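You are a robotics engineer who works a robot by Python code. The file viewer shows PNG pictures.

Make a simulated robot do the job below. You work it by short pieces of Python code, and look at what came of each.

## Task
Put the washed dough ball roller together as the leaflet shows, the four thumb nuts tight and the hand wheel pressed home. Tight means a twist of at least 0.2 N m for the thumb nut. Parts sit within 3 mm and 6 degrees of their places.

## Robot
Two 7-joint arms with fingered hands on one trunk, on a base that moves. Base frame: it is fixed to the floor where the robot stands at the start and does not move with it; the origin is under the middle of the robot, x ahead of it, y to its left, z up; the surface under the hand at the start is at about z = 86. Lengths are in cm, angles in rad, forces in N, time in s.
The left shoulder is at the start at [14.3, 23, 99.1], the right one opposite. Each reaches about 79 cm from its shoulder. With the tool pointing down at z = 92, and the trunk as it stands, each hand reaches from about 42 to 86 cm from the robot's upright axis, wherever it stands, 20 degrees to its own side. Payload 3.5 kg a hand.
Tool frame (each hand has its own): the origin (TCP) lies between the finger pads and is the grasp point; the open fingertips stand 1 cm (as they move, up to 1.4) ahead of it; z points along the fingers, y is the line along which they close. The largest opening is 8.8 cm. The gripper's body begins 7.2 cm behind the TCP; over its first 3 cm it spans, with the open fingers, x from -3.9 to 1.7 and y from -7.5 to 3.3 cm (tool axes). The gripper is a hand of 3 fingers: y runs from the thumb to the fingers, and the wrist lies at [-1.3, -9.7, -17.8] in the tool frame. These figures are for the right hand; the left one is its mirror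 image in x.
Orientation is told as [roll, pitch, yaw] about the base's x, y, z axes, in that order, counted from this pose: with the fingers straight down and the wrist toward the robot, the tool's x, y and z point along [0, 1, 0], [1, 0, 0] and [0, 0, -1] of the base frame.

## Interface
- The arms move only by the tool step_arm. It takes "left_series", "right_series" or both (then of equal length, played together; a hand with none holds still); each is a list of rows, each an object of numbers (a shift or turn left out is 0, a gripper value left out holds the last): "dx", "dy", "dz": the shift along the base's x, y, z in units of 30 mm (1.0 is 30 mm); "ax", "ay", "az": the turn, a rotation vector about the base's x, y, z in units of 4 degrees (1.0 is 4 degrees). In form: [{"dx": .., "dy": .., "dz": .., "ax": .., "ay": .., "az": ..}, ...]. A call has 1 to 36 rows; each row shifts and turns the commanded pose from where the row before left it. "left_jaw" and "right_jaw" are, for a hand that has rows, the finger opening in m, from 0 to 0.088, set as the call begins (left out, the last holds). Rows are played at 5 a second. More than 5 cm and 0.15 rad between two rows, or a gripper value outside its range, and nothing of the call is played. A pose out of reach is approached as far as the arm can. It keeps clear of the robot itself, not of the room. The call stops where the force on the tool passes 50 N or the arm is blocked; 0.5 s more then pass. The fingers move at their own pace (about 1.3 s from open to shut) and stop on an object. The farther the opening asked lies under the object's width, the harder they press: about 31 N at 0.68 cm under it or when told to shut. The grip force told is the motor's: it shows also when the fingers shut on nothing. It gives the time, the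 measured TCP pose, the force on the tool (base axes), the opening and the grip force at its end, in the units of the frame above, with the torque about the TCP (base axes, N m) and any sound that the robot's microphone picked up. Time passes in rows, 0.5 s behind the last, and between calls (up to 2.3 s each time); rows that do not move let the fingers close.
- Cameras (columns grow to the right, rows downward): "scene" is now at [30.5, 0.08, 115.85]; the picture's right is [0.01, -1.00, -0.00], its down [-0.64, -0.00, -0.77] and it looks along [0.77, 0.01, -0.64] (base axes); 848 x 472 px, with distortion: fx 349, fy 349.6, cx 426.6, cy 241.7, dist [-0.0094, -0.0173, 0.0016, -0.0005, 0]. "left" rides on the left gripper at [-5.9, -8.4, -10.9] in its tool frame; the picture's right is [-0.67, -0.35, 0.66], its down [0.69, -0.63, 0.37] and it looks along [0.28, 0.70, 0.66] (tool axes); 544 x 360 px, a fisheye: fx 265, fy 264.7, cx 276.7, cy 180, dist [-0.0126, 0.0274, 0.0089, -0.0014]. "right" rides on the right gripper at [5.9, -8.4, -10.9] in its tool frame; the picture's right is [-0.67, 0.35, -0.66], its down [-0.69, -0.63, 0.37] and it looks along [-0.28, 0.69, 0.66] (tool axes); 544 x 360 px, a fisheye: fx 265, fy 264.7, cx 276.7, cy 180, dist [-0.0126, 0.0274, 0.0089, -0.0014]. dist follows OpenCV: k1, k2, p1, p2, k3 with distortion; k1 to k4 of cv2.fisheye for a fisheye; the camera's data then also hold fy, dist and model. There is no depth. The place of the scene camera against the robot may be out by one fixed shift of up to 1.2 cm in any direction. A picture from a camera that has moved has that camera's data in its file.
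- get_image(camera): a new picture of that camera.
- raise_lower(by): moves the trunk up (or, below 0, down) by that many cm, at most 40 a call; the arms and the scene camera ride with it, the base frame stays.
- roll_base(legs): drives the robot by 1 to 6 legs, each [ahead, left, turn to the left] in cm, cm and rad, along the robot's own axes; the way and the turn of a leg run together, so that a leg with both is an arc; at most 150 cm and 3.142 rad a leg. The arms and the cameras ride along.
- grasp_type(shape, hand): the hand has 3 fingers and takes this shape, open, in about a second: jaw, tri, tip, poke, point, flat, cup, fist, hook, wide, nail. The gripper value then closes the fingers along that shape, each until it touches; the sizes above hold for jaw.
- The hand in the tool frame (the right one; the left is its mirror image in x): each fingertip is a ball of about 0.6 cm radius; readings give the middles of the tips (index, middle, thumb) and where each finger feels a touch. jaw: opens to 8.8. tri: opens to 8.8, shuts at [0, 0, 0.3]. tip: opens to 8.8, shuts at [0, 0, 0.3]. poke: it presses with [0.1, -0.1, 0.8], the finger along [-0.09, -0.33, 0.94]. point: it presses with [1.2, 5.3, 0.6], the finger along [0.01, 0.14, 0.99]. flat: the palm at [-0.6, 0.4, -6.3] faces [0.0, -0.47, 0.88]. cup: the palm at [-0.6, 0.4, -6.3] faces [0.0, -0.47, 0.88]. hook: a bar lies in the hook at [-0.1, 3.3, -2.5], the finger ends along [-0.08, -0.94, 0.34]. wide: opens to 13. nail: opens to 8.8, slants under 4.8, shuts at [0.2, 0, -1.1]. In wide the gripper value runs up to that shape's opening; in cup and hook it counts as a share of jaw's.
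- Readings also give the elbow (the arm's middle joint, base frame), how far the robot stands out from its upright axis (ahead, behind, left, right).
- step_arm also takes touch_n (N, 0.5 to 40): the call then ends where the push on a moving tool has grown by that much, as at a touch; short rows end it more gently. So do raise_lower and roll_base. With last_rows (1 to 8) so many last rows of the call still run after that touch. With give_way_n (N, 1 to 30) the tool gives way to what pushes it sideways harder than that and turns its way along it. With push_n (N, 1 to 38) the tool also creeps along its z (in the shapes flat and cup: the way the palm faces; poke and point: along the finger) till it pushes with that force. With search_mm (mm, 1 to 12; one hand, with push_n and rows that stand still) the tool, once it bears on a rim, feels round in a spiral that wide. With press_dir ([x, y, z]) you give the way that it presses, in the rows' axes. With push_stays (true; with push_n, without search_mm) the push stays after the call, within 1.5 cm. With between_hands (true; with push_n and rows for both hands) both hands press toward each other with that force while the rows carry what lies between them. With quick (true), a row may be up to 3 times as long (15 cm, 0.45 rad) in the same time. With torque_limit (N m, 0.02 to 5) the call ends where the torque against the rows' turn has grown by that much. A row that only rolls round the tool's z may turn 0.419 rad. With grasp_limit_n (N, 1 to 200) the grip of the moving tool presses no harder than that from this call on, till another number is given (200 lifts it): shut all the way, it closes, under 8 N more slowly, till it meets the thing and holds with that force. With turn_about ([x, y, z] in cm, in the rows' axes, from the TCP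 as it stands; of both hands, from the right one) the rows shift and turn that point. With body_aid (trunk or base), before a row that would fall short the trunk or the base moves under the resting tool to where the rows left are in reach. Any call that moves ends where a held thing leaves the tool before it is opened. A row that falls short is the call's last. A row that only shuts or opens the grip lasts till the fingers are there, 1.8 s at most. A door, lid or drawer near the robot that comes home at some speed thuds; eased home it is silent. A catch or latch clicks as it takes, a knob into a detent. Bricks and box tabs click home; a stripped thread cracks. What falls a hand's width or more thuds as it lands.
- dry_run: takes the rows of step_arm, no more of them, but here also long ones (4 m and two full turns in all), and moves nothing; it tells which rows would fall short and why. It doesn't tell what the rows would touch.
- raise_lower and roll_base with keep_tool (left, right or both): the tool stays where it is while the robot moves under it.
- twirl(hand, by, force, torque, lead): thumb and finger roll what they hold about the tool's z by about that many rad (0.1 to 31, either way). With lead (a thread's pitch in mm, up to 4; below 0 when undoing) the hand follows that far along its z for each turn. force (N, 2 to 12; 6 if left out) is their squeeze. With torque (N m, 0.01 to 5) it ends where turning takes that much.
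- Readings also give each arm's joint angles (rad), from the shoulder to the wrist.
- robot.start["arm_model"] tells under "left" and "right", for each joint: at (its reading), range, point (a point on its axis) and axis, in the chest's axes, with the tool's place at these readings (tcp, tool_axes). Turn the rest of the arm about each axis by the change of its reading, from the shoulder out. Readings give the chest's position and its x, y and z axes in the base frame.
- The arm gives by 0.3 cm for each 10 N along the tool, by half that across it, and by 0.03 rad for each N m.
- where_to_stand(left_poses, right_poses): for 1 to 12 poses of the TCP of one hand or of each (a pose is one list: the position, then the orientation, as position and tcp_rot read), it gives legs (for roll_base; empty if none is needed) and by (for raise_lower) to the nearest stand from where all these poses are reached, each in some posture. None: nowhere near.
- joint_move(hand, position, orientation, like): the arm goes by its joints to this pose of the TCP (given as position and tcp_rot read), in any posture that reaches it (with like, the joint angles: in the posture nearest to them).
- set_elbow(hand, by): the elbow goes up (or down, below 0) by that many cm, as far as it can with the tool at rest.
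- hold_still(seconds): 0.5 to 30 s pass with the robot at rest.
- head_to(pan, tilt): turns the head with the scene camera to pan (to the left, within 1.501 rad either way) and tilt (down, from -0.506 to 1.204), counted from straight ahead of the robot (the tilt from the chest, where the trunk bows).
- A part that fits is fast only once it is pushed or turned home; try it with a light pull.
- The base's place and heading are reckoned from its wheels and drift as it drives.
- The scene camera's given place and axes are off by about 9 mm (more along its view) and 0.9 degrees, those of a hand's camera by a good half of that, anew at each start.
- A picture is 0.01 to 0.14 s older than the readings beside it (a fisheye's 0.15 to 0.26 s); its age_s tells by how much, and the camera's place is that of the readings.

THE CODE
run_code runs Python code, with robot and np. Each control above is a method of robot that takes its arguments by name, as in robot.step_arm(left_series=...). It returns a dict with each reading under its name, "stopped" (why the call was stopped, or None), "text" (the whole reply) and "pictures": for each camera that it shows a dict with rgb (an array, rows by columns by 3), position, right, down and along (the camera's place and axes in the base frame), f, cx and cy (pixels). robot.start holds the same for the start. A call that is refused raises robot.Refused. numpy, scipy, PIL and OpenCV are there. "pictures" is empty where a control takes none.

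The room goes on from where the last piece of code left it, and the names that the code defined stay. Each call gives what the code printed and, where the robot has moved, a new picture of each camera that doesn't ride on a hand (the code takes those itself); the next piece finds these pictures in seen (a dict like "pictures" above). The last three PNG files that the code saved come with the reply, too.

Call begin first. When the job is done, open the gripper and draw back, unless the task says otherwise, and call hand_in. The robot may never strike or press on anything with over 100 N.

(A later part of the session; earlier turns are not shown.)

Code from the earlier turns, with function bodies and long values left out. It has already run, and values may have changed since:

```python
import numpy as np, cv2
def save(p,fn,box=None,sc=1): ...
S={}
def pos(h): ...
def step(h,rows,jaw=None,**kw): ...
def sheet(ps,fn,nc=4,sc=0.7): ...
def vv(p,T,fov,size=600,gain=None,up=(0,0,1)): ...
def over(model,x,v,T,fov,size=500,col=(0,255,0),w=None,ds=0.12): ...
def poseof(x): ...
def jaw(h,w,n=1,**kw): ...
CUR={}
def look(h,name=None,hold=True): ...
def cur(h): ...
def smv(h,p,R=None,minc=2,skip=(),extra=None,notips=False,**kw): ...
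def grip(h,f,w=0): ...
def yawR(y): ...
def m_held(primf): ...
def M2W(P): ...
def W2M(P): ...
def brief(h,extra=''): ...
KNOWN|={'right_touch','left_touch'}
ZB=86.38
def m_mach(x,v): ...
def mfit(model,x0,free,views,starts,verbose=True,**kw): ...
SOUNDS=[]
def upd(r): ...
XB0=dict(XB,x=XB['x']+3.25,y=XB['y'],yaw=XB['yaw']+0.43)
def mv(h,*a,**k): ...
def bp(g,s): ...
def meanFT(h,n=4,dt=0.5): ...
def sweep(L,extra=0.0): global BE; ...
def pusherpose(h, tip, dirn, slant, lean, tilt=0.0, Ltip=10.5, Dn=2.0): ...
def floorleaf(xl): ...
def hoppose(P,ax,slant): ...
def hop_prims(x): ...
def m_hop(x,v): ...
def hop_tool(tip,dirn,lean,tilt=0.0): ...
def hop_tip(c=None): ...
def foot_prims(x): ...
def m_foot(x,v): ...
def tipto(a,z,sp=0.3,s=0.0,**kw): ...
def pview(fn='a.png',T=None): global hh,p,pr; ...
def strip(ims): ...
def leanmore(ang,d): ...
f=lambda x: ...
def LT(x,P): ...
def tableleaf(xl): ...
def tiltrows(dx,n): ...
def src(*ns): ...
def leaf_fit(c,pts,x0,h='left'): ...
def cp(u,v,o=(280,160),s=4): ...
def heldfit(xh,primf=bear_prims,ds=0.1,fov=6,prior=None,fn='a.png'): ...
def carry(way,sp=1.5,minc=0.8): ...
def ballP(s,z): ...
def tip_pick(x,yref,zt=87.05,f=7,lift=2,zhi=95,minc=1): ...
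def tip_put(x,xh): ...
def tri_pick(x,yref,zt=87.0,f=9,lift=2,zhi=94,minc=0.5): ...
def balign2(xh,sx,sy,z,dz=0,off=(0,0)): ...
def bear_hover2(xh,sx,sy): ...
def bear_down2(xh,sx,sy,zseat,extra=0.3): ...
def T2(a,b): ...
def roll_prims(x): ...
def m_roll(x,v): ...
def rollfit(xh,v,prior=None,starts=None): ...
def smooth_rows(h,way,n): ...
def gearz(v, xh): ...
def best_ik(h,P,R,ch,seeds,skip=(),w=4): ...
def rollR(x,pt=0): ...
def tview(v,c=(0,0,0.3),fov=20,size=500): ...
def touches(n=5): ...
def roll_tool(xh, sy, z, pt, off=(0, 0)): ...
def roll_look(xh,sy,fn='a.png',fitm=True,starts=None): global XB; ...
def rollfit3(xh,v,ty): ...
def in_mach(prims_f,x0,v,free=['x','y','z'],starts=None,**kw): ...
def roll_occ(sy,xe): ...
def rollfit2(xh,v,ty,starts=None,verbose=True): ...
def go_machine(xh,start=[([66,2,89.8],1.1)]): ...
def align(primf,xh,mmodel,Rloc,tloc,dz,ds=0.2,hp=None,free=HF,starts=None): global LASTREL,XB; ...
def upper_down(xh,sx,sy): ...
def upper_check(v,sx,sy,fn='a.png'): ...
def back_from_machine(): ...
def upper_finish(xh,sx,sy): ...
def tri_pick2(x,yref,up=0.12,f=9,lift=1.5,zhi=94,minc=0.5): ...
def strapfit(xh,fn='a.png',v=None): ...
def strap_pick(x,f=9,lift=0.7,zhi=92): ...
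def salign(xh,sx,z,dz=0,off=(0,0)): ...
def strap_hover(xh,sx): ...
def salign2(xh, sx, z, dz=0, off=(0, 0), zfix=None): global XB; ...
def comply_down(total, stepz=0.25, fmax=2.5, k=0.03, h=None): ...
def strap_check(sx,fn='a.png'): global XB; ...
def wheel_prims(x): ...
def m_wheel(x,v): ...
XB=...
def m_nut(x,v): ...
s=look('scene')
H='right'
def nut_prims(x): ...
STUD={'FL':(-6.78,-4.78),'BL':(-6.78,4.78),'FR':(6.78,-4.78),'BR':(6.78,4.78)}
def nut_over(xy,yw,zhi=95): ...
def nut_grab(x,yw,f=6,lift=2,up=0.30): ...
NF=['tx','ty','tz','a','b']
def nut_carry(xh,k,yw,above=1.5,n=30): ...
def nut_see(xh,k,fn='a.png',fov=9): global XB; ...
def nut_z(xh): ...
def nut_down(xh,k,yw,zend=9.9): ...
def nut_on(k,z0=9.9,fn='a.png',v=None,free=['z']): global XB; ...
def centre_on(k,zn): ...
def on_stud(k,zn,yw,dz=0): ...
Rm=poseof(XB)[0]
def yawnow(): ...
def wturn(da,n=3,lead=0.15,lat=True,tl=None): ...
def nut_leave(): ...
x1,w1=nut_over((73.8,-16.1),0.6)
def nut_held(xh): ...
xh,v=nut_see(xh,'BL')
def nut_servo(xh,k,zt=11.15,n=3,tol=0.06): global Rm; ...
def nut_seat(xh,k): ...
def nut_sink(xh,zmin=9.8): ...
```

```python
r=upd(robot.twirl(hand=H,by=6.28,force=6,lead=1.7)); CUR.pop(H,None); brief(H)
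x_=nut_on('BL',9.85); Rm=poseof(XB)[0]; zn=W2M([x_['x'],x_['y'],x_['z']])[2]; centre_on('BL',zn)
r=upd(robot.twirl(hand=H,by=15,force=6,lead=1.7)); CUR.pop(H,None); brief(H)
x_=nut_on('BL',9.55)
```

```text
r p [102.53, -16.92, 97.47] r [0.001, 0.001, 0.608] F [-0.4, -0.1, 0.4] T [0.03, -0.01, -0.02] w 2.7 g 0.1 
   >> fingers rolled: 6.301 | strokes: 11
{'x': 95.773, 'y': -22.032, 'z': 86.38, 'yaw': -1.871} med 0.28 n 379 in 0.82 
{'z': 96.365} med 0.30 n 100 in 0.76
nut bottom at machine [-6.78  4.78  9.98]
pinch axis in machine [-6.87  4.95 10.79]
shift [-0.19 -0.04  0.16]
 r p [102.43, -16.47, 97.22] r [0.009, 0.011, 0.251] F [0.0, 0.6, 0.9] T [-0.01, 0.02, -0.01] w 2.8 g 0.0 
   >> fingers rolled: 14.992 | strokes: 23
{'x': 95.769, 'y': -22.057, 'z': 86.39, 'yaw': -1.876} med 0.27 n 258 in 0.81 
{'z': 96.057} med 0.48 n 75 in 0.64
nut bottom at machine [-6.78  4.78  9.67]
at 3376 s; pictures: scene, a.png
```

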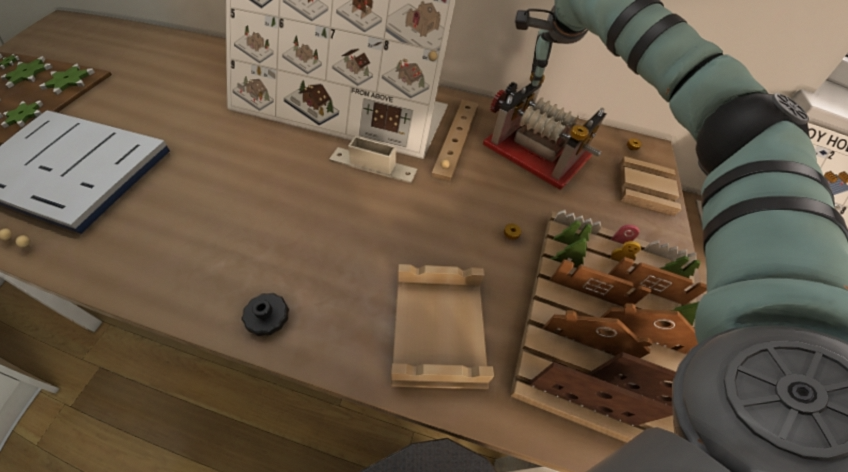

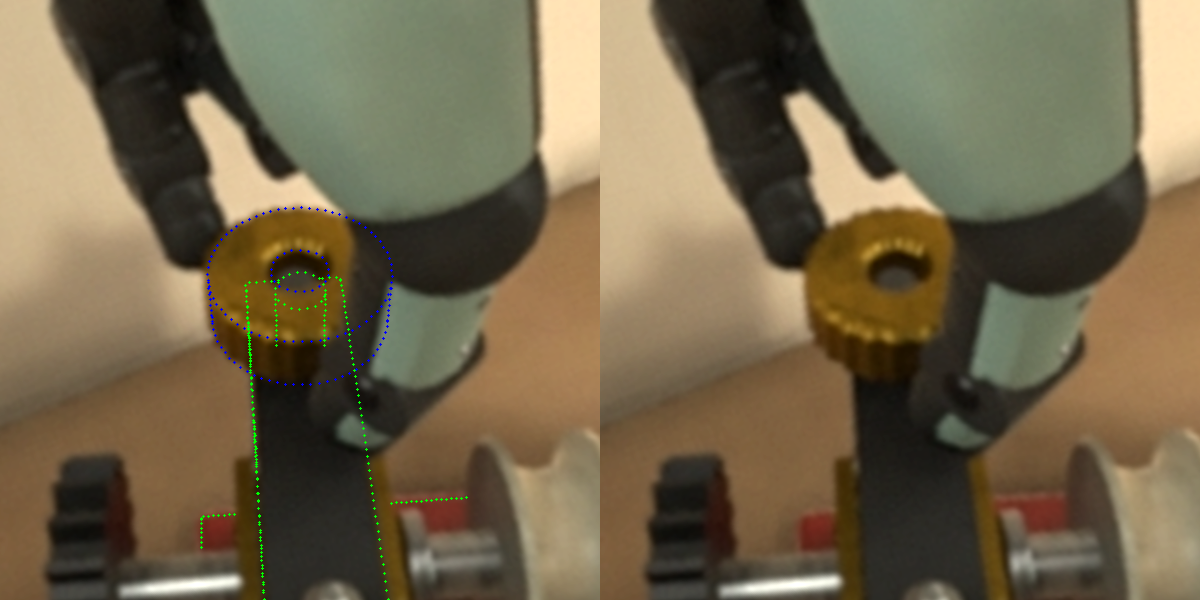

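```python
jaw(H,3.8,n=3); on_stud('BL',9.6,0.75); x_=nut_on('BL',9.6); Rm=poseof(XB)[0]; centre_on('BL',9.6)
r=upd(robot.twirl(hand=H,by=6.28,force=6,lead=1.5,torque=0.08)); CUR.pop(H,None); brief(H)
x_=nut_on('BL',9.5)
```

```text
{'x': 95.763, 'y': -21.982, 'z': 86.385, 'yaw': -1.876} med 0.32 n 389 in 0.81 
{'z': 96.009} med 0.28 n 115 in 0.81
nut bottom at machine [-6.78  4.78  9.62]
pinch axis in machine [-6.64  4.79 10.5 ]
shift [0.03 0.14 0.07]
 r p [102.41, -16.69, 97.13] r [0.004, 0.003, 0.174] F [-0.7, -0.7, 0.3] T [-0.02, 0.01, 0.0] w 2.82 g 0.1 STOP: the twist at the wrist rose to the torque asked for
   >> fingers rolled: 1.466 | strokes: 4
{'x': 95.688, 'y': -21.982, 'z': 86.371, 'yaw': -1.878} med 0.41 n 341 in 0.75 
{'z': 95.964} med 0.48 n 79 in 0.61
nut bottom at machine [-6.78  4.78  9.59]
at 3403 s; pictures: scene, a.png
```

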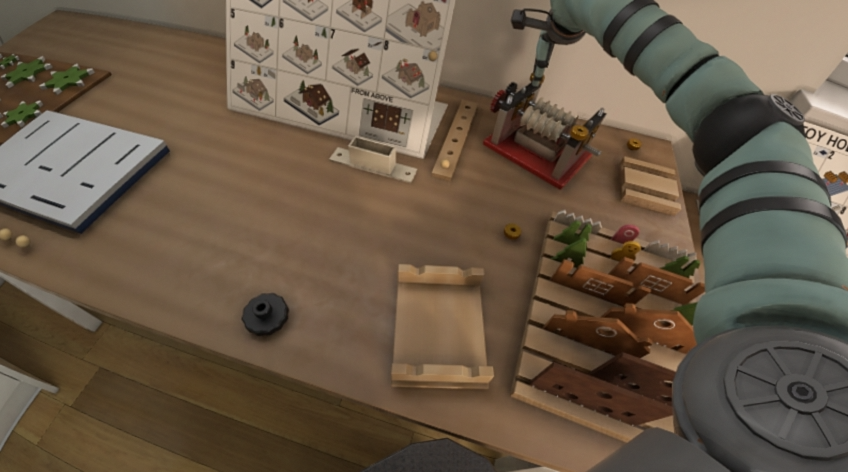

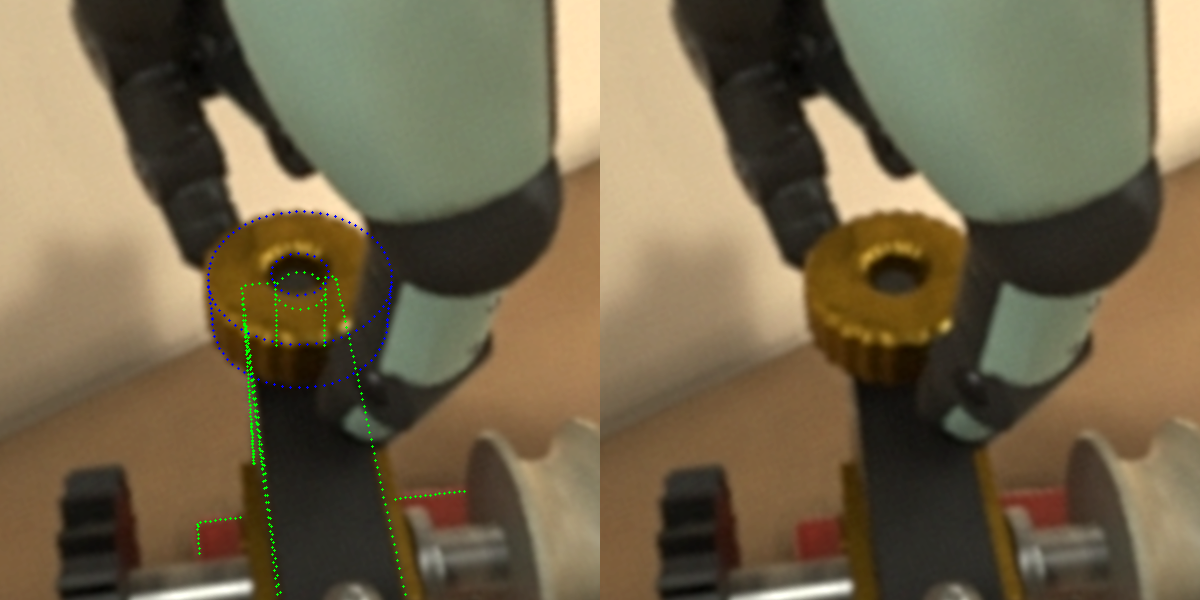

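```python
def null_lat(n=3):
    for i in range(n):
        F,T=meanFT(H,2)
        if np.hypot(*F[:2])<1.5: break
        d=np.clip(F[:2]*0.015,-0.06,0.06); step(H,[dict(dx=float(d[0]/3),dy=float(d[1]/3))]+[{}]); CUR.pop(H,None)
    print('lat',(F@Rm).round(1))
def nut_tighten(k,y0=0.85,y1=-0.45,target=0.31,zn=9.5):
    global Rm
    jaw(H,3.8,n=3); on_stud(k,zn,y0); x_=nut_on(k,zn,fn=None); Rm=poseof(XB)[0]; centre_on(k,zn)
    grip(H,8); null_lat(); grip(H,20); null_lat(2); tz=0
    while yawnow()>y1+0.1:
        tz,r=wturn(0.25 if tz<0.2 else 0.15)
        if tz>target:
            F,T=meanFT(H,6); tz=T[2]; print('mean Tz',round(tz,3))
            if tz>target-0.01: break
    return tz
tz=nut_tighten('BL'); x_=nut_on('BL',9.5)
```

```text
{'x': 95.7, 'y': -21.937, 'z': 86.387, 'yaw': -1.878} med 0.35 n 394 in 0.78 
{'z': 95.979} med 0.25 n 114 in 0.78
nut bottom at machine [-6.78  4.78  9.59]
pinch axis in machine [-6.62  4.86 10.48]
shift [-0.03  0.17 -0.01]
 r p [102.16, -17.0, 97.09] r [0.001, 0.001, 0.856] F [1.2, 1.0, 0.6] T [0.02, -0.01, 0.0] w 2.25 g 8.1 
   tips [[0.15, 1.69, 0.32], [-0.65, -0.37, -4.69], [-0.05, -1.6, 0.17]]
lat [-0.6  1.1 -0. ]
 r p [102.16, -17.0, 97.11] r [-0.001, 0.002, 0.856] F [1.4, 0.2, 0.0] T [0.0, 0.02, 0.03] w 1.92 g 19.7 
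   tips [[0.09, 1.62, 0.27], [-0.72, -0.15, -4.91], [0.06, -1.5, 0.26]]
lat [-0.9  1.   0.2]
yaw 0.61 F [-1.1 -0.9 -0.2] Tz 0.180 w 1.9 20.2 [[0.08, 1.31, 0.27], None, [-0.07, -1.14, 0.21]]  []
yaw 0.36 F [-20.    5.5  -0.1] Tz 0.055 w 1.23 19.7 [[0.11, 0.78, 0.17], None, [0.41, 0.54, -0.07]]  []
yaw 0.11 F [-20.5   7.1  -0. ] Tz 0.135 w 1.19 20.1 [[0.03, 0.74, 0.22], None, None]  []
yaw -0.14 F [-21.6   8.6   0.2] Tz 0.170 w 1.05 20.1 [[0.07, 0.67, 0.26], None, None]  []
yaw -0.37 F [-11.8  10.1  -0.9] Tz 0.075 w 0.33 19.8 [[0.08, 0.5, 0.16], None, None] stopped in row 5 (right hand): the held thing left the tool; the commanded pose is now the []
{'x': 95.726, 'y': -21.947, 'z': 86.395, 'yaw': -1.891} med 0.40 n 173 in 0.62 
{'z': 96.251} med 0.54 n 54 in 0.56
nut bottom at machine [-6.78  4.78  9.86]
at 3423 s; pictures: scene, a.png
```

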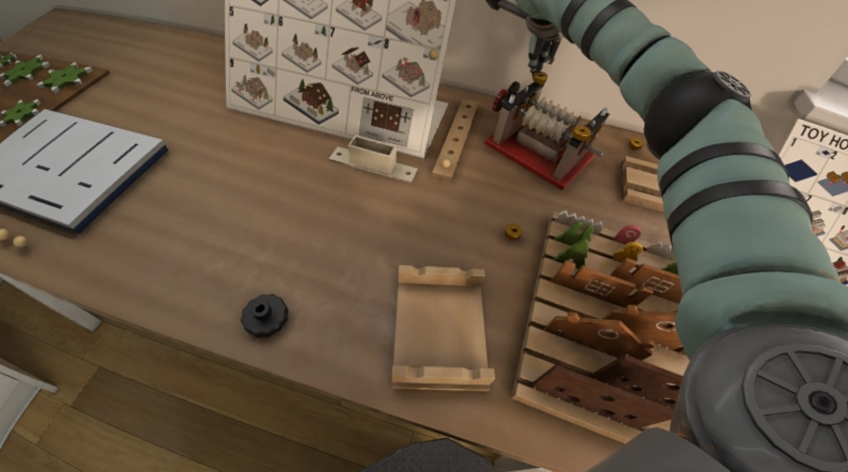

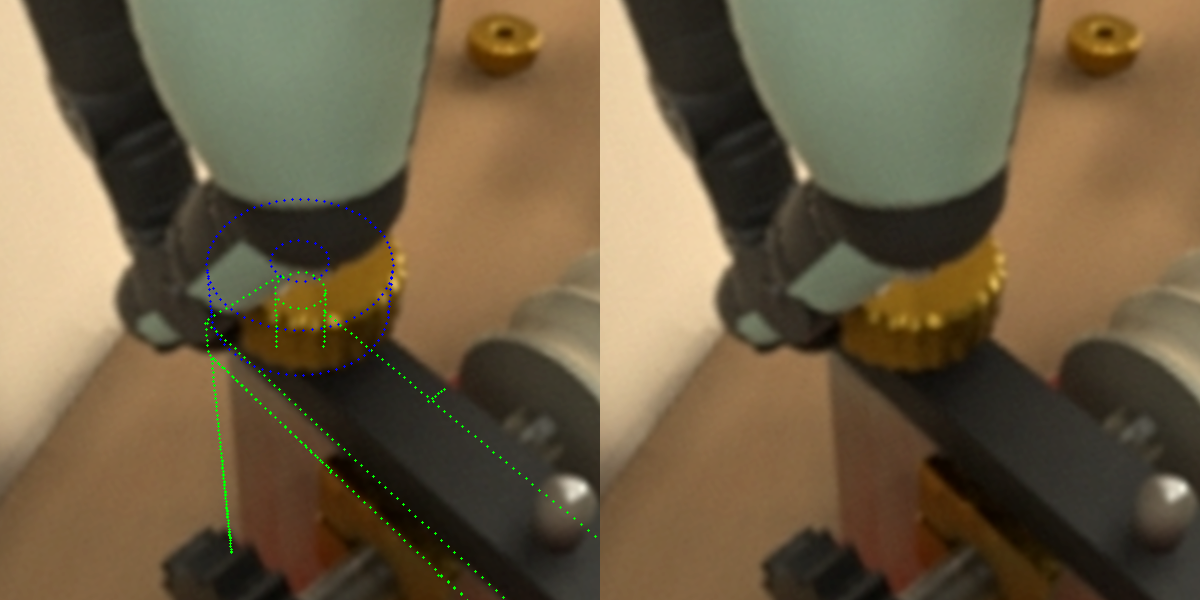

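```python
F,T=meanFT(H,2); print(F.round(1),T.round(2),S[H+'_fingertips'],S[H+'_gripper_width'],S.get(H+'_touch'),pos(H),W2M(pos(H)))
CUR.pop(H,None)
if np.hypot(*F[:2])>2:
    u_=F[:2]/np.hypot(*F[:2]); mv(H,d=[u_[0]*1.0,u_[1]*1.0,0],sp=0.15,quiet=True); F,T=meanFT(H,2); print(F.round(1),T.round(2),S[H+'_fingertips'],S[H+'_gripper_width'])
v=look(H); save(vv(v,M2W([-6.78,4.78,10.5]),12,600),'a.png')
```

```text
[12.9  7.8 -0.4] [ 0.02 -0.03  0.05] [[0.24, 0.48, 0.29], [-0.72, -0.15, -4.91], [0.89, 0.7, -0.46]] 0.29 [[0.13, 0.54, 0.2], None, None] [102.91 -16.06  97.22] [-7.85  4.97 10.83]
[ 0.2 -0.1  0.2] [ 0.01 -0.02  0.01] [[0.13, 0.28, 0.34], [-0.71, -0.33, -4.16], [0.69, -0.27, 0.23]] 0.01
at 3428 s; pictures: scene, a.png
```

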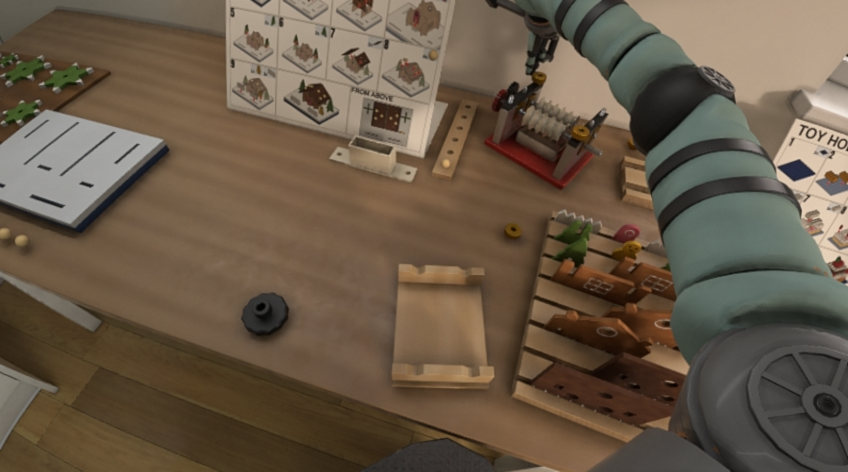

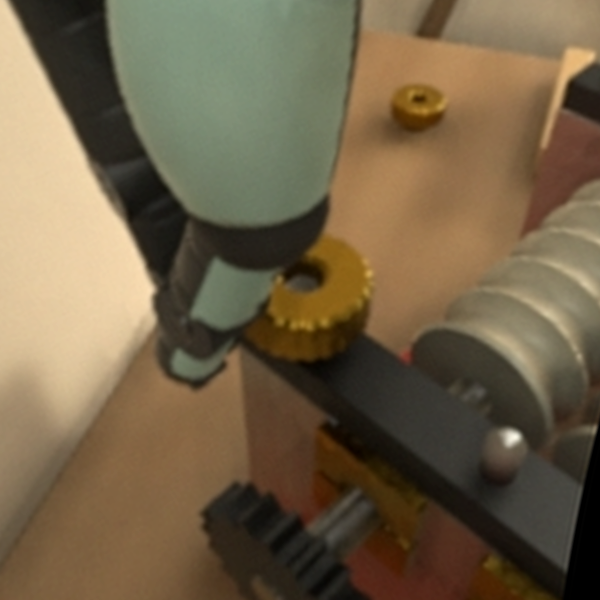

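```python
p=cur(H)[0]; mv(H,[p[0],p[1],101.5],sp=0.6,touch_n=4,quiet=True); jaw(H,4.0,n=4)
smv(H,M2W([0,0,15.5]),yawR(0.6),sp=2,quiet=True,minc=1)
v=look(H); XBprev=dict(XB)
XB=mfit(m_mach,dict(XB,z=ZB),['x','y','z','yaw'],[v],[dict(),dict(x=-.4,y=-.3),dict(x=-.3,y=-.2,yaw=0.03),dict(yaw=-0.03,x=-.3,y=-.3),dict(y=-.5)],srs=(6,3,2,1.5),prior=dict(z=0.03))
print('orig',{k:round(XB0[k],2) for k in('x','y','yaw')},'shift',np.hypot(XB['x']-XB0['x'],XB['y']-XB0['y']).round(2),'turn deg',np.degrees(XB['yaw']-XB0['yaw']).round(1))
save(over(m_mach,XB,v,M2W([0,0,6]),26,900),'a.png')
```

```text
{'x': 95.638, 'y': -22.208, 'z': 86.399, 'yaw': -1.893} med 0.37 n 953 in 0.70
orig {'x': np.float64(99.94), 'y': np.float64(-22.11), 'yaw': np.float64(-1.44)} shift 4.31 turn deg -25.7
at 3435 s; pictures: scene, a.png
```

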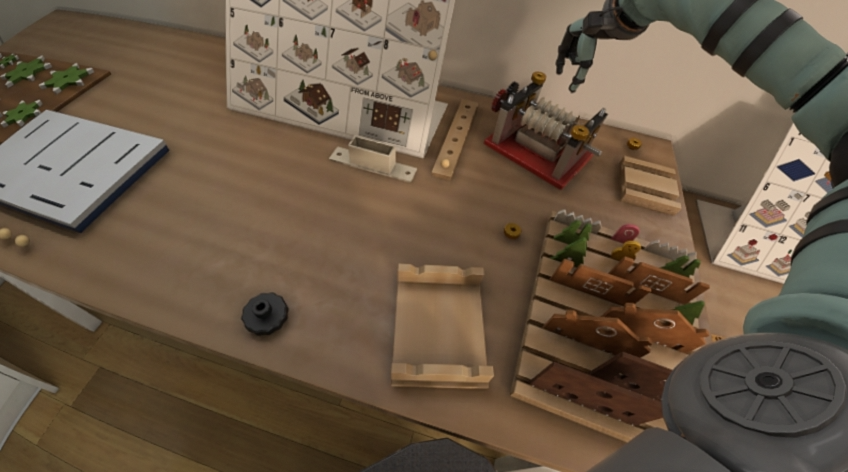

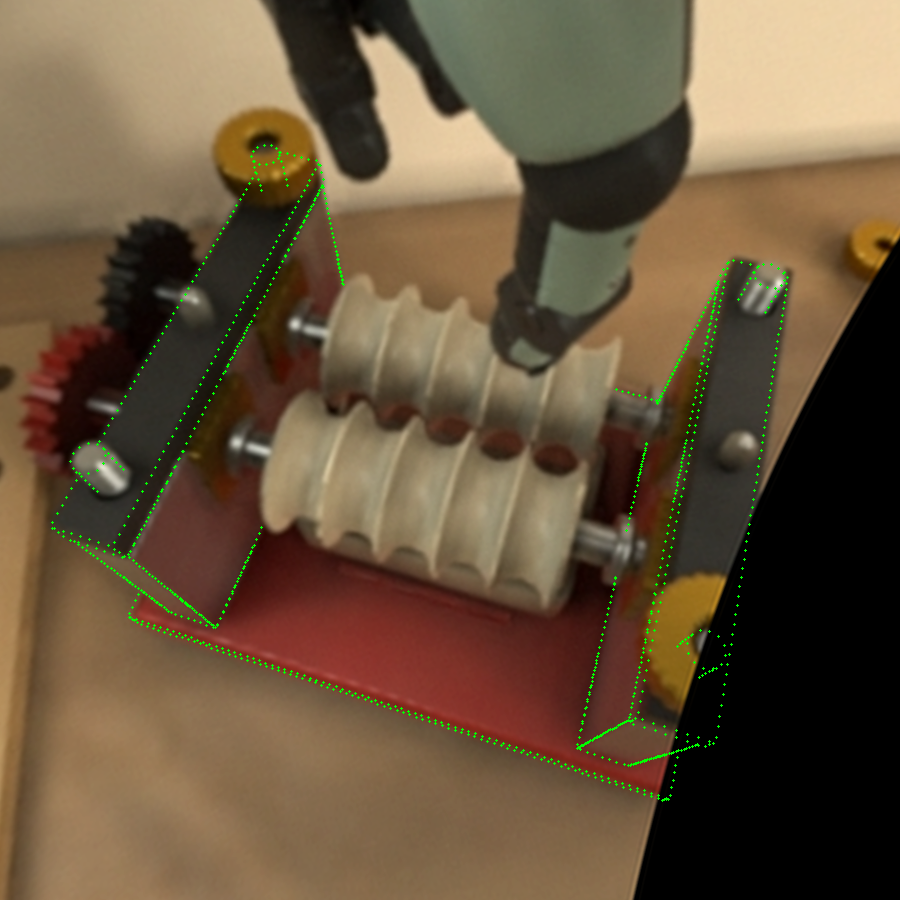

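```python
def wturn(da,n=3,lead=0.15):
    F=np.array(S[H+'_mean force']); d=np.clip(np.where(np.abs(F[:2])>0.8,F[:2],0)*0.015,-0.05,0.05)
    dz=-lead*da/6.283
    rows=[dict(dx=float(d[0]/3/n),dy=float(d[1]/3/n),dz=float(dz/3/n),az=float(-np.degrees(da)/4/n))]*n+[{}]*2
    r=step(H,rows,touch_n=7); CUR.pop(H,None)
    F,T=meanFT(H,2); print('yaw %.2f'%yawnow(),'F',(F@Rm).round(1),'Tz %.3f'%T[2],'w',S[H+'_gripper_width'],S[H+'_gripper_force'],S[H+'_fingertips'],(r['stopped'] or '')[:90])
    if np.hypot(*F[:2])>6 or r['stopped']:
        jaw(H,3.8,n=3); raise RuntimeError('side force: opened')
    return T[2],r
Rm=poseof(XB)[0]
upd(robot.grasp_type(shape='tri',hand=H)); jaw(H,3.8,n=4); CUR.pop(H,None); print(S[H+'_fingertips'])
k='BL'; a,b=STUD[k]
smv(H,M2W([a,b,13.5]),yawR(0.8),sp=1.5,quiet=True,minc=0.5); x_=nut_on(k,9.55,fn=None); Rm=poseof(XB)[0]
mv(H,M2W([a,b,10.85]),yawR(0.8),sp=0.3,touch_n=2.5,quiet=True); x_=nut_on(k,9.55); centre_on(k,9.55); print(S[H+'_fingertips'])
```

```text
[[0.65, 2.49, 0.3], [-0.84, 2.5, 0.3], [0.03, -2.61, 0.18]]
{'x': 95.738, 'y': -22.238, 'z': 86.383, 'yaw': -1.89} med 0.27 n 401 in 0.85 
{'z': 96.008} med 0.29 n 124 in 0.81
nut bottom at machine [-6.78  4.78  9.62]
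{'x': 95.736, 'y': -22.111, 'z': 86.375, 'yaw': -1.889} med 0.28 n 384 in 0.81 
{'z': 95.946} med 0.26 n 112 in 0.81
nut bottom at machine [-6.78  4.78  9.57]
pinch axis in machine [-6.73  4.82 10.47]
shift [-0.03  0.07  0.05]
[[0.65, 2.49, 0.3], [-0.84, 2.5, 0.3], [0.03, -2.61, 0.18]]
at 3444 s; pictures: scene, a.png
```

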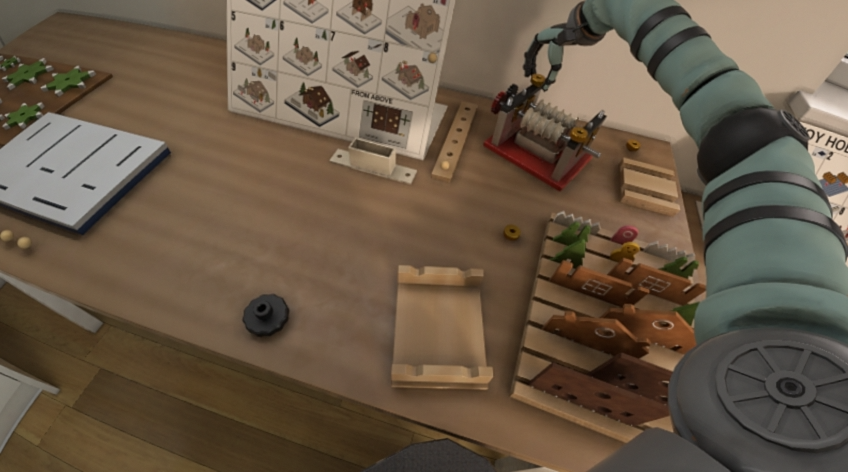

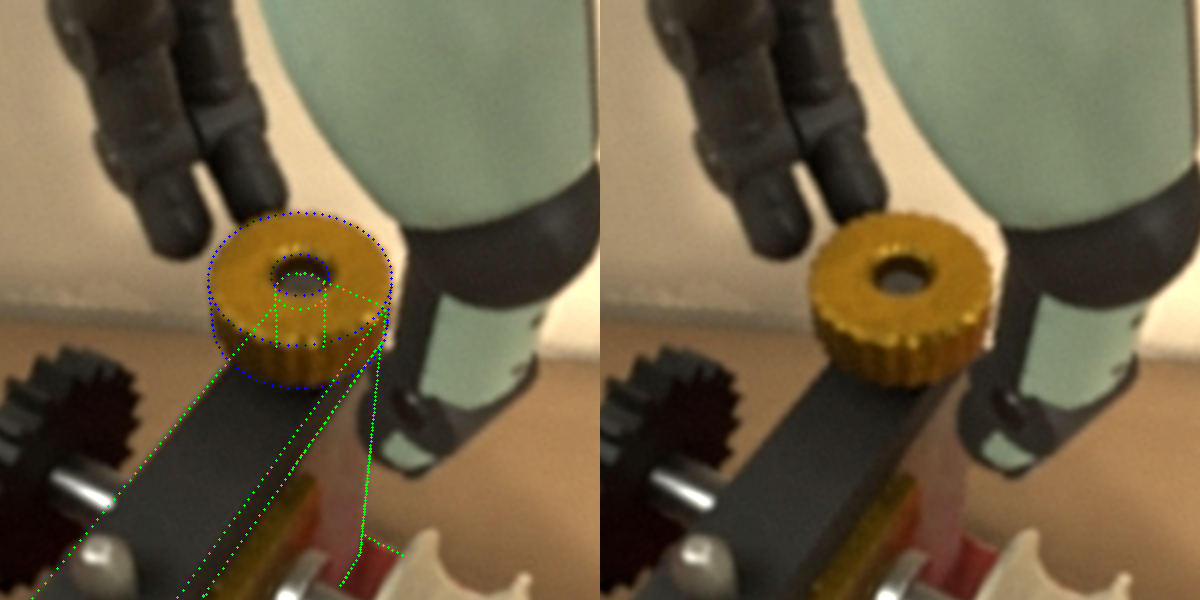

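```python
grip(H,8); null_lat(); print(S.get(H+'_touch')); grip(H,18); null_lat(2); print(S.get(H+'_touch'))
def turn_to_target(target=0.31,y1=-0.45):
    tz=0
    while yawnow()>y1+0.1:
        tz,r=wturn(0.2 if tz<0.2 else 0.12)
        if tz>target:
            F,T=meanFT(H,6); tz=T[2]; print('mean Tz',round(tz,3),(F@Rm).round(1))
            if tz>target-0.01: break
    return tz
tz=turn_to_target(); x_=nut_on('BL',9.5)
```

```text
r p [102.4, -17.19, 97.21] r [0.0, -0.001, 0.803] F [0.0, 0.9, 0.1] T [-0.02, 0.03, 0.01] w 1.99 g 5.2 
   tips [[0.8, 1.52, 0.29], [-0.68, 1.58, 0.36], [-0.08, -1.72, 0.3]]
lat [-0.8  0.7  0.1]
[[0.47, 1.22, 0.29], [-0.51, 1.27, 0.36], [0.03, -1.31, 0.29]]
 r p [102.42, -17.2, 97.22] r [-0.002, 0.001, 0.806] F [0.4, 0.6, 0.8] T [0.0, 0.01, 0.03] w 1.84 g 14.2 
   tips [[0.68, 1.36, 0.27], [-0.75, 1.58, 0.48], [0.07, -1.72, 0.16]]
lat [-0.5  0.9 -0.1]
[[0.64, 1.04, 0.38], [-0.51, 1.38, 0.38], [0.11, -1.39, 0.2]]
yaw 0.60 F [-1.5 -1.8 -0.1] Tz 0.260 w 1.66 17.7 [[0.8, 1.45, 0.31], [-0.7, 1.67, 0.37], [-0.14, -1.55, 0.16]] 
yaw 0.48 F [-4.3 -4.3  0.1] Tz 0.125 w 1.64 18.1 [[0.86, 1.27, 0.34], [-0.8, 1.64, 0.4], [0.36, -1.53, 0.21]] 
Traceback (most recent call last):
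  File "code388", line 10, in <module>
    tz=turn_to_target(); x_=nut_on('BL',9.5)
  File "code388", line 5, in turn_to_target
    tz,r=wturn(0.2 if tz<0.2 else 0.12)
         ~~~~~^^^^^^^^^^^^^^^^^^^^^^^^^
  File "code387", line 8, in wturn
    jaw(H,3.8,n=3); raise RuntimeError('side force: opened')
                    ^^^^^^^^^^^^^^^^^^^^^^^^^^^^^^^^^^^^^^^^
RuntimeError: side force: opened
at 3456 s; pictures: scene
```

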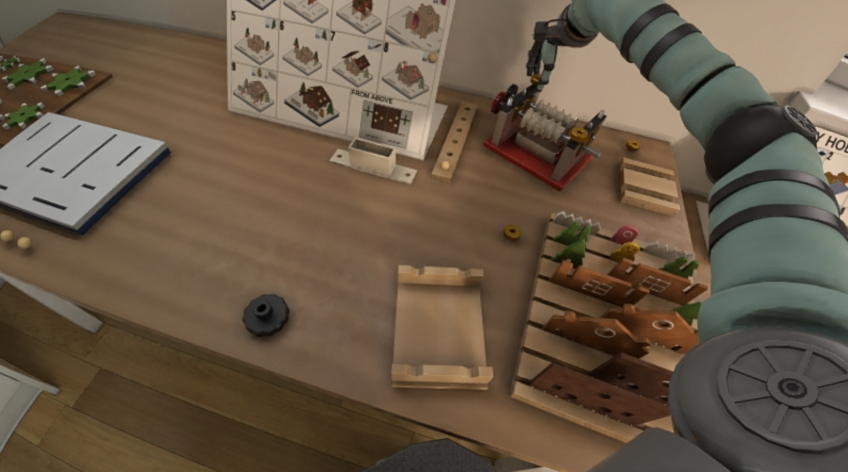

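```python
def turn_to_target(target=0.31,y1=-0.45):
    tz=0
    while yawnow()>y1+0.1:
        tz,r=wturn(0.15 if tz<0.15 else 0.08)
        if tz>target:
            F,T=meanFT(H,6); tz=T[2]; print('mean Tz',round(tz,3),(F@Rm).round(1))
            if tz>target-0.01: break
    return tz
def nut_tighten(k,y0=0.8,y1=-0.45,target=0.31,zn=9.52,f=29):
    global Rm
    jaw(H,3.8,n=3); on_stud(k,zn,y0); x_=nut_on(k,zn,fn=None); Rm=poseof(XB)[0]; centre_on(k,zn)
    grip(H,8); null_lat(); grip(H,f); null_lat(3); print(S.get(H+'_touch'))
    return turn_to_target(target,y1)
tz=nut_tighten('BL'); x_=nut_on('BL',9.5)
```

```text
{'x': 95.733, 'y': -22.113, 'z': 86.396, 'yaw': -1.89} med 0.36 n 391 in 0.77 
{'z': 96.089} med 0.44 n 113 in 0.62
nut bottom at machine [-6.78  4.78  9.69]
pinch axis in machine [-6.54  4.82 10.38]
shift [0.04 0.24 0.11]
 r p [102.45, -17.27, 97.29] r [-0.003, 0.001, 0.799] F [-0.4, 0.0, -0.2] T [-0.01, 0.0, -0.01] w 2.16 g 5.4 
   tips [[0.67, 1.47, 0.28], [-0.68, 1.65, 0.27], [-0.03, -1.8, 0.19]]
lat [-0.3 -0.4 -0.2]
 r p [102.41, -17.26, 97.3] r [-0.003, 0.001, 0.799] F [-0.4, -0.4, 0.4] T [0.0, 0.02, 0.07] w 1.7 g 29.1 
   tips [[0.79, 1.34, 0.2], [-0.93, 1.49, 0.37], [0.0, -1.66, 0.17]]
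lat [ 0.5 -0.4 -0.1]
[[0.47, 1.26, 0.35], [-0.46, 1.22, 0.3], [0.04, -1.23, 0.22]]
yaw 0.66 F [-1.1 -3.9  0.1] Tz 0.210 w 1.59 29.3 [[0.73, 1.26, 0.27], [-1.13, 1.44, 0.28], [-0.31, -1.59, 0.22]] 
yaw 0.57 F [-0.   0.8  0.1] Tz 0.215 w 1.63 29.0 [[0.4, 1.4, 0.3], [-0.98, 1.3, 0.25], [0.28, -1.61, 0.19]] 
yaw 0.49 F [-0.5  4.3  0.1] Tz 0.075 w 1.63 29.4 [[0.31, 1.62, 0.34], [-0.69, 1.34, 0.33], [0.24, -1.56, 0.25]] 
yaw 0.34 F [ 0.   3.6 -0.2] Tz -0.025 w 1.5 29.3 [[0.71, 1.47, 0.27], [-0.51, 1.45, 0.25], [0.0, -1.57, 0.18]] 
yaw 0.19 F [2.5 1.8 0. ] Tz 0.215 w 1.46 28.8 [[0.75, 1.46, 0.3], [-0.46, 1.45, 0.26], [-0.1, -1.7, 0.2]] 
yaw 0.11 F [-1.7  6.1 -0.3] Tz 0.075 w 0.91 28.9 [[0.94, 0.71, 0.17], [-1.23, 0.44, -0.04], [1.59, 1.16, -0.86]] 
Traceback (most recent call last):
  File "code389", line 14, in <module>
    tz=nut_tighten('BL'); x_=nut_on('BL',9.5)
  File "code389", line 13, in nut_tighten
    return turn_to_target(target,y1)
  File "code389", line 4, in turn_to_target
    tz,r=wturn(0.15 if tz<0.15 else 0.08)
         ~~~~~^^^^^^^^^^^^^^^^^^^^^^^^^^^
  File "code387", line 8, in wturn
    jaw(H,3.8,n=3); raise RuntimeError('side force: opened')
                    ^^^^^^^^^^^^^^^^^^^^^^^^^^^^^^^^^^^^^^^^
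RuntimeError: side force: opened
at 3482 s; pictures: scene
```

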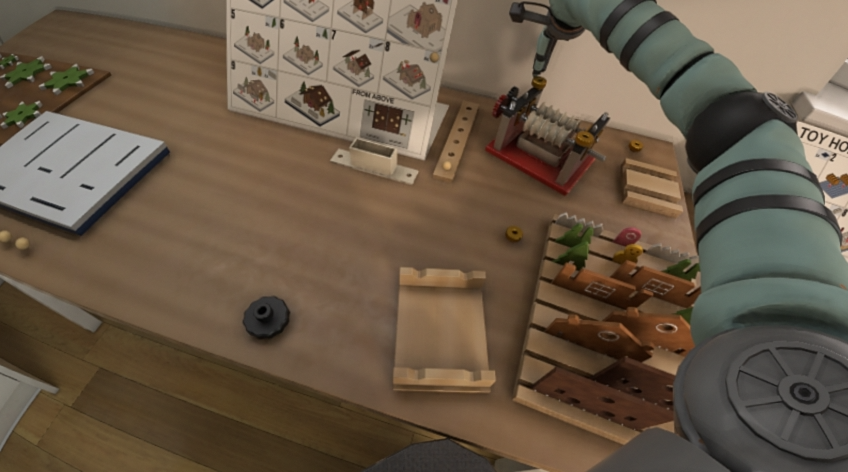

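```python
F,T=meanFT(H,2); print(F.round(1),T.round(2),S[H+'_fingertips'],S[H+'_gripper_width'],S.get(H+'_touch'),W2M(pos(H)).round(2)); print([l for l in S['text'].split('\n') if l.split(':')[0] not in KNOWN]); print(SOUNDS[-5:])
CUR.pop(H,None); p=cur(H)[0]; mv(H,[p[0],p[1],101.5],sp=0.5,touch_n=4,quiet=True)
smv(H,M2W([0,0,15.5]),yawR(0.6),sp=2,quiet=True,minc=1)
def mach_refit(v=None):
    global XB,Rm
    v=v or look(H)
    XB=mfit(m_mach,dict(XB,z=ZB),['x','y','z','yaw'],[v],[dict(),dict(x=-.4,y=-.3),dict(x=-.3,y=-.2,yaw=0.03),dict(yaw=-0.03,x=-.3,y=-.3),dict(y=-.5),dict(x=.4),dict(y=.4)],srs=(6,3,2,1.5),prior=dict(z=0.03)); Rm=poseof(XB)[0]
    print('shift',np.hypot(XB['x']-XB0['x'],XB['y']-XB0['y']).round(2),'turn deg',np.degrees(XB['yaw']-XB0['yaw']).round(1)); return v
v=mach_refit(); s=look('scene')
save(over(m_mach,XB,v,M2W([0,0,6]),26,900),'a.png'); sheet([vv(s,M2W([-6.78,4.78,10]),7,500),vv(s,M2W([6.78,-4.78,10]),7,500)],'b.png',2,1)
```

```text
[22.6 20.4  7.2] [ 0.08  0.08 -0.18] [[0.7, 2.48, 0.28], [-0.78, 2.52, 0.25], [0.64, -0.47, -0.4]] 3.96 [None, None, [0.13, -0.86, 0.03]] [-7.7   5.34 11.2 ]
[]
[(842.2, 'heard: thud, thud'), (846.9, 'heard: thud')]
 r p [103.42, -16.5, 97.66] r [0.008, 0.003, 0.096] F [19.9, 10.6, 0.4] T [0.0, -0.01, -0.12] w 4.38 g 0.1 STOP: stopped in row 2 (right hand): the force on the tool changed by as much as was asked
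Traceback (most recent call last):
  File "code390", line 3, in <module>
    smv(H,M2W([0,0,15.5]),yawR(0.6),sp=2,quiet=True,minc=1)
    ~~~^^^^^^^^^^^^^^^^^^^^^^^^^^^^^^^^^^^^^^^^^^^^^^^^^^^^
  File "code42", line 27, in smv
    if not o: raise RuntimeError('not moved: %s %s'%(res,t))
              ^^^^^^^^^^^^^^^^^^^^^^^^^^^^^^^^^^^^^^^^^^^^^^
RuntimeError: not moved: ((0.6, 'strapL', 'tip'), np.float64(0.0), np.float64(0.93)) every row is in reach
at 3484 s; pictures: scene
```

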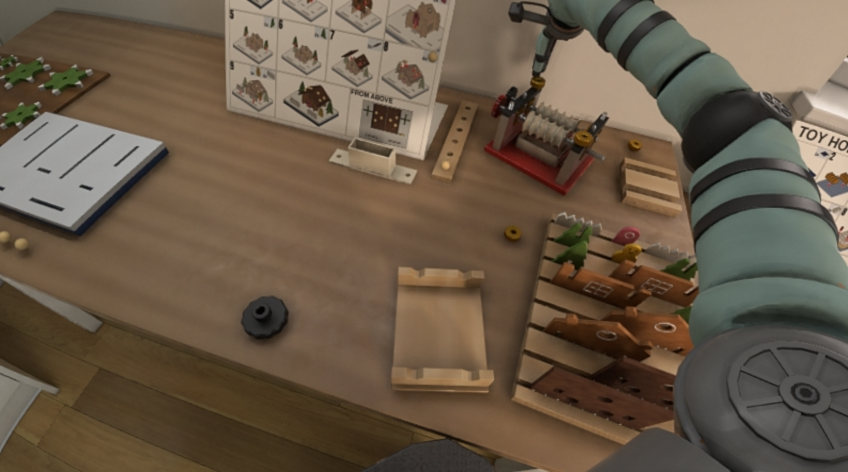

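```python
v=look(H); w0=vv(v,v['tcp'],12,500)
for i in range(12):
    F,T=meanFT(H,1); print(F.round(1),S[H+'_fingertips'],S.get(H+'_touch'),pos(H))
    if np.linalg.norm(F)<2: break
    u_=F[:2]/np.hypot(*F[:2]); step(H,[dict(dx=float(u_[0]*0.1),dy=float(u_[1]*0.1))]+[{}]*2); CUR.pop(H,None)
v=look(H); sheet([w0,vv(v,v['tcp'],12,500)],'a.png',2,1)
```

```text
[17.9 10.7 -1. ] [[0.7, 2.48, 0.28], [-0.78, 2.52, 0.25], [0.39, -0.86, -0.51]] [None, None, [0.03, -1.22, -0.03]] [103.46 -16.39  97.5 ]
[15.9 10.9 -0. ] [[0.7, 2.48, 0.28], [-0.78, 2.52, 0.25], [0.26, -1.08, -0.33]] [None, None, [-0.13, -1.39, 0.09]] [103.8  -16.47  97.47]
[14.2  9.7  0.3] [[0.7, 2.48, 0.28], [-0.78, 2.52, 0.25], [0.25, -1.33, -0.39]] [None, None, [-0.24, -1.66, 0.18]] [103.88 -16.23  97.63]
[12.2  8.2  0.8] [[0.7, 2.48, 0.28], [-0.78, 2.52, 0.25], [0.08, -1.51, -0.32]] [None, None, [-0.33, -1.79, 0.08]] [104.07 -16.14  97.8 ]
[11.4  6.3  1. ] [[0.7, 2.48, 0.28], [-0.78, 2.52, 0.25], [0.11, -1.68, -0.3]] [None, None, [-0.43, -2.12, 0.13]] [104.39 -15.98  97.71]
[10.3  4.2  1.3] [[0.7, 2.48, 0.28], [-0.78, 2.52, 0.25], [0.1, -1.92, -0.2]] [None, None, [-0.39, -2.23, 0.19]] [104.55 -15.9   97.71]
[8.7 2.1 0.8] [[0.7, 2.48, 0.28], [-0.78, 2.52, 0.25], [0.02, -2.21, -0.25]] [None, None, [-0.38, -2.6, 0.25]] [104.72 -15.94  97.67]
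[7.5 1.1 2.9] [[0.7, 2.48, 0.28], [-0.78, 2.52, 0.25], [-0.07, -2.39, -0.12]] [None, None, [-0.52, -2.93, 0.18]] [105.15 -15.91  97.68]
[6.2 0.9 1.9] [[0.7, 2.48, 0.28], [-0.78, 2.52, 0.25], [0.06, -2.61, -0.07]] [None, None, [-0.3, -3.01, 0.21]] [105.44 -15.85  97.84]
[ 0.2  0.  -0.2] [[0.7, 2.48, 0.28], [-0.78, 2.52, 0.25], [0.05, -2.65, 0.07]] None [105.49 -15.89  97.77]
at 3498 s; pictures: scene, a.png
```

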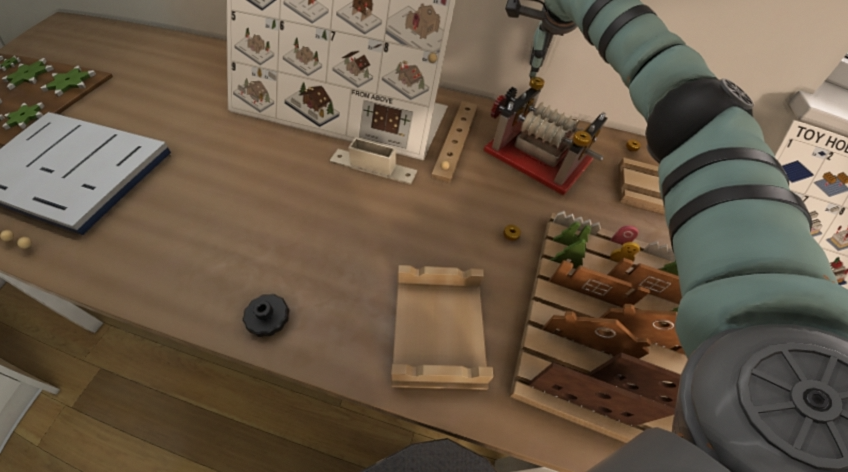

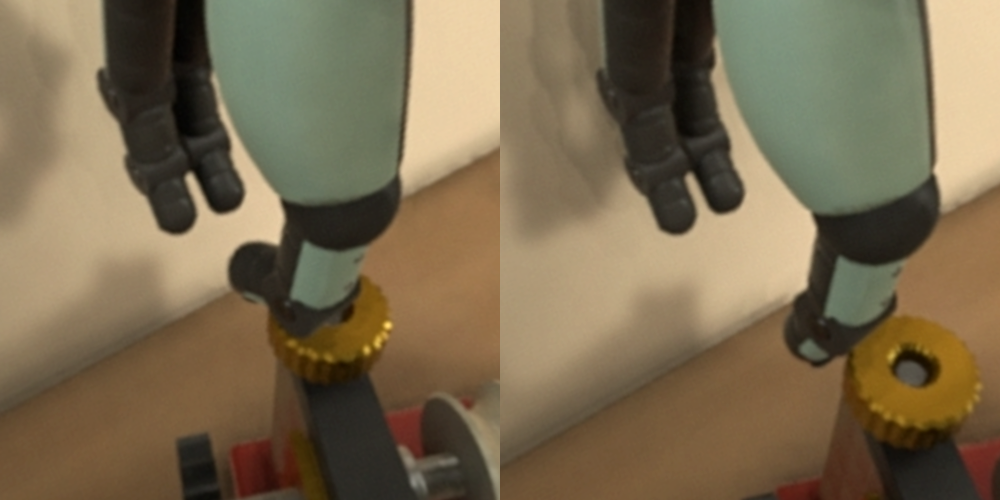

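```python
mv(H,d=[0.3,0.1,0],sp=0.2,quiet=True); p=cur(H)[0]; mv(H,[p[0],p[1],101.5],sp=0.5,touch_n=4,quiet=True)
smv(H,M2W([0,0,15.5]),yawR(0.6),sp=2,quiet=True,minc=1)
def mach_refit(v=None,extra=()):
    global XB,Rm
    v=v or look(H)
    XB=mfit(m_mach,dict(XB,z=ZB),['x','y','z','yaw'],[v],[dict(),dict(x=-.4,y=-.3),dict(x=-.3,y=-.2,yaw=0.03),dict(yaw=-0.03,x=-.3,y=-.3),dict(y=-.5),dict(x=.4),dict(y=.4),dict(x=-1,y=-.5),dict(x=-1,y=0,yaw=.03),dict(x=-1,y=0,yaw=-.03)]+list(extra),srs=(6,3,2,1.5),prior=dict(z=0.03)); Rm=poseof(XB)[0]
    print('shift',np.hypot(XB['x']-XB0['x'],XB['y']-XB0['y']).round(2),'turn deg',np.degrees(XB['yaw']-XB0['yaw']).round(1)); return v
v=mach_refit(); s=look('scene')
save(over(m_mach,XB,v,M2W([0,0,6]),26,900),'a.png'); sheet([vv(s,M2W([-6.78,4.78,10]),7,500),vv(s,M2W([6.78,-4.78,10]),7,500)],'b.png',2,1)
```

```text
{'x': 94.61, 'y': -22.493, 'z': 86.388, 'yaw': -1.847} med 0.31 n 873 in 0.75
shift 5.35 turn deg -23.1
at 3503 s; pictures: scene, a.png, b.png
```

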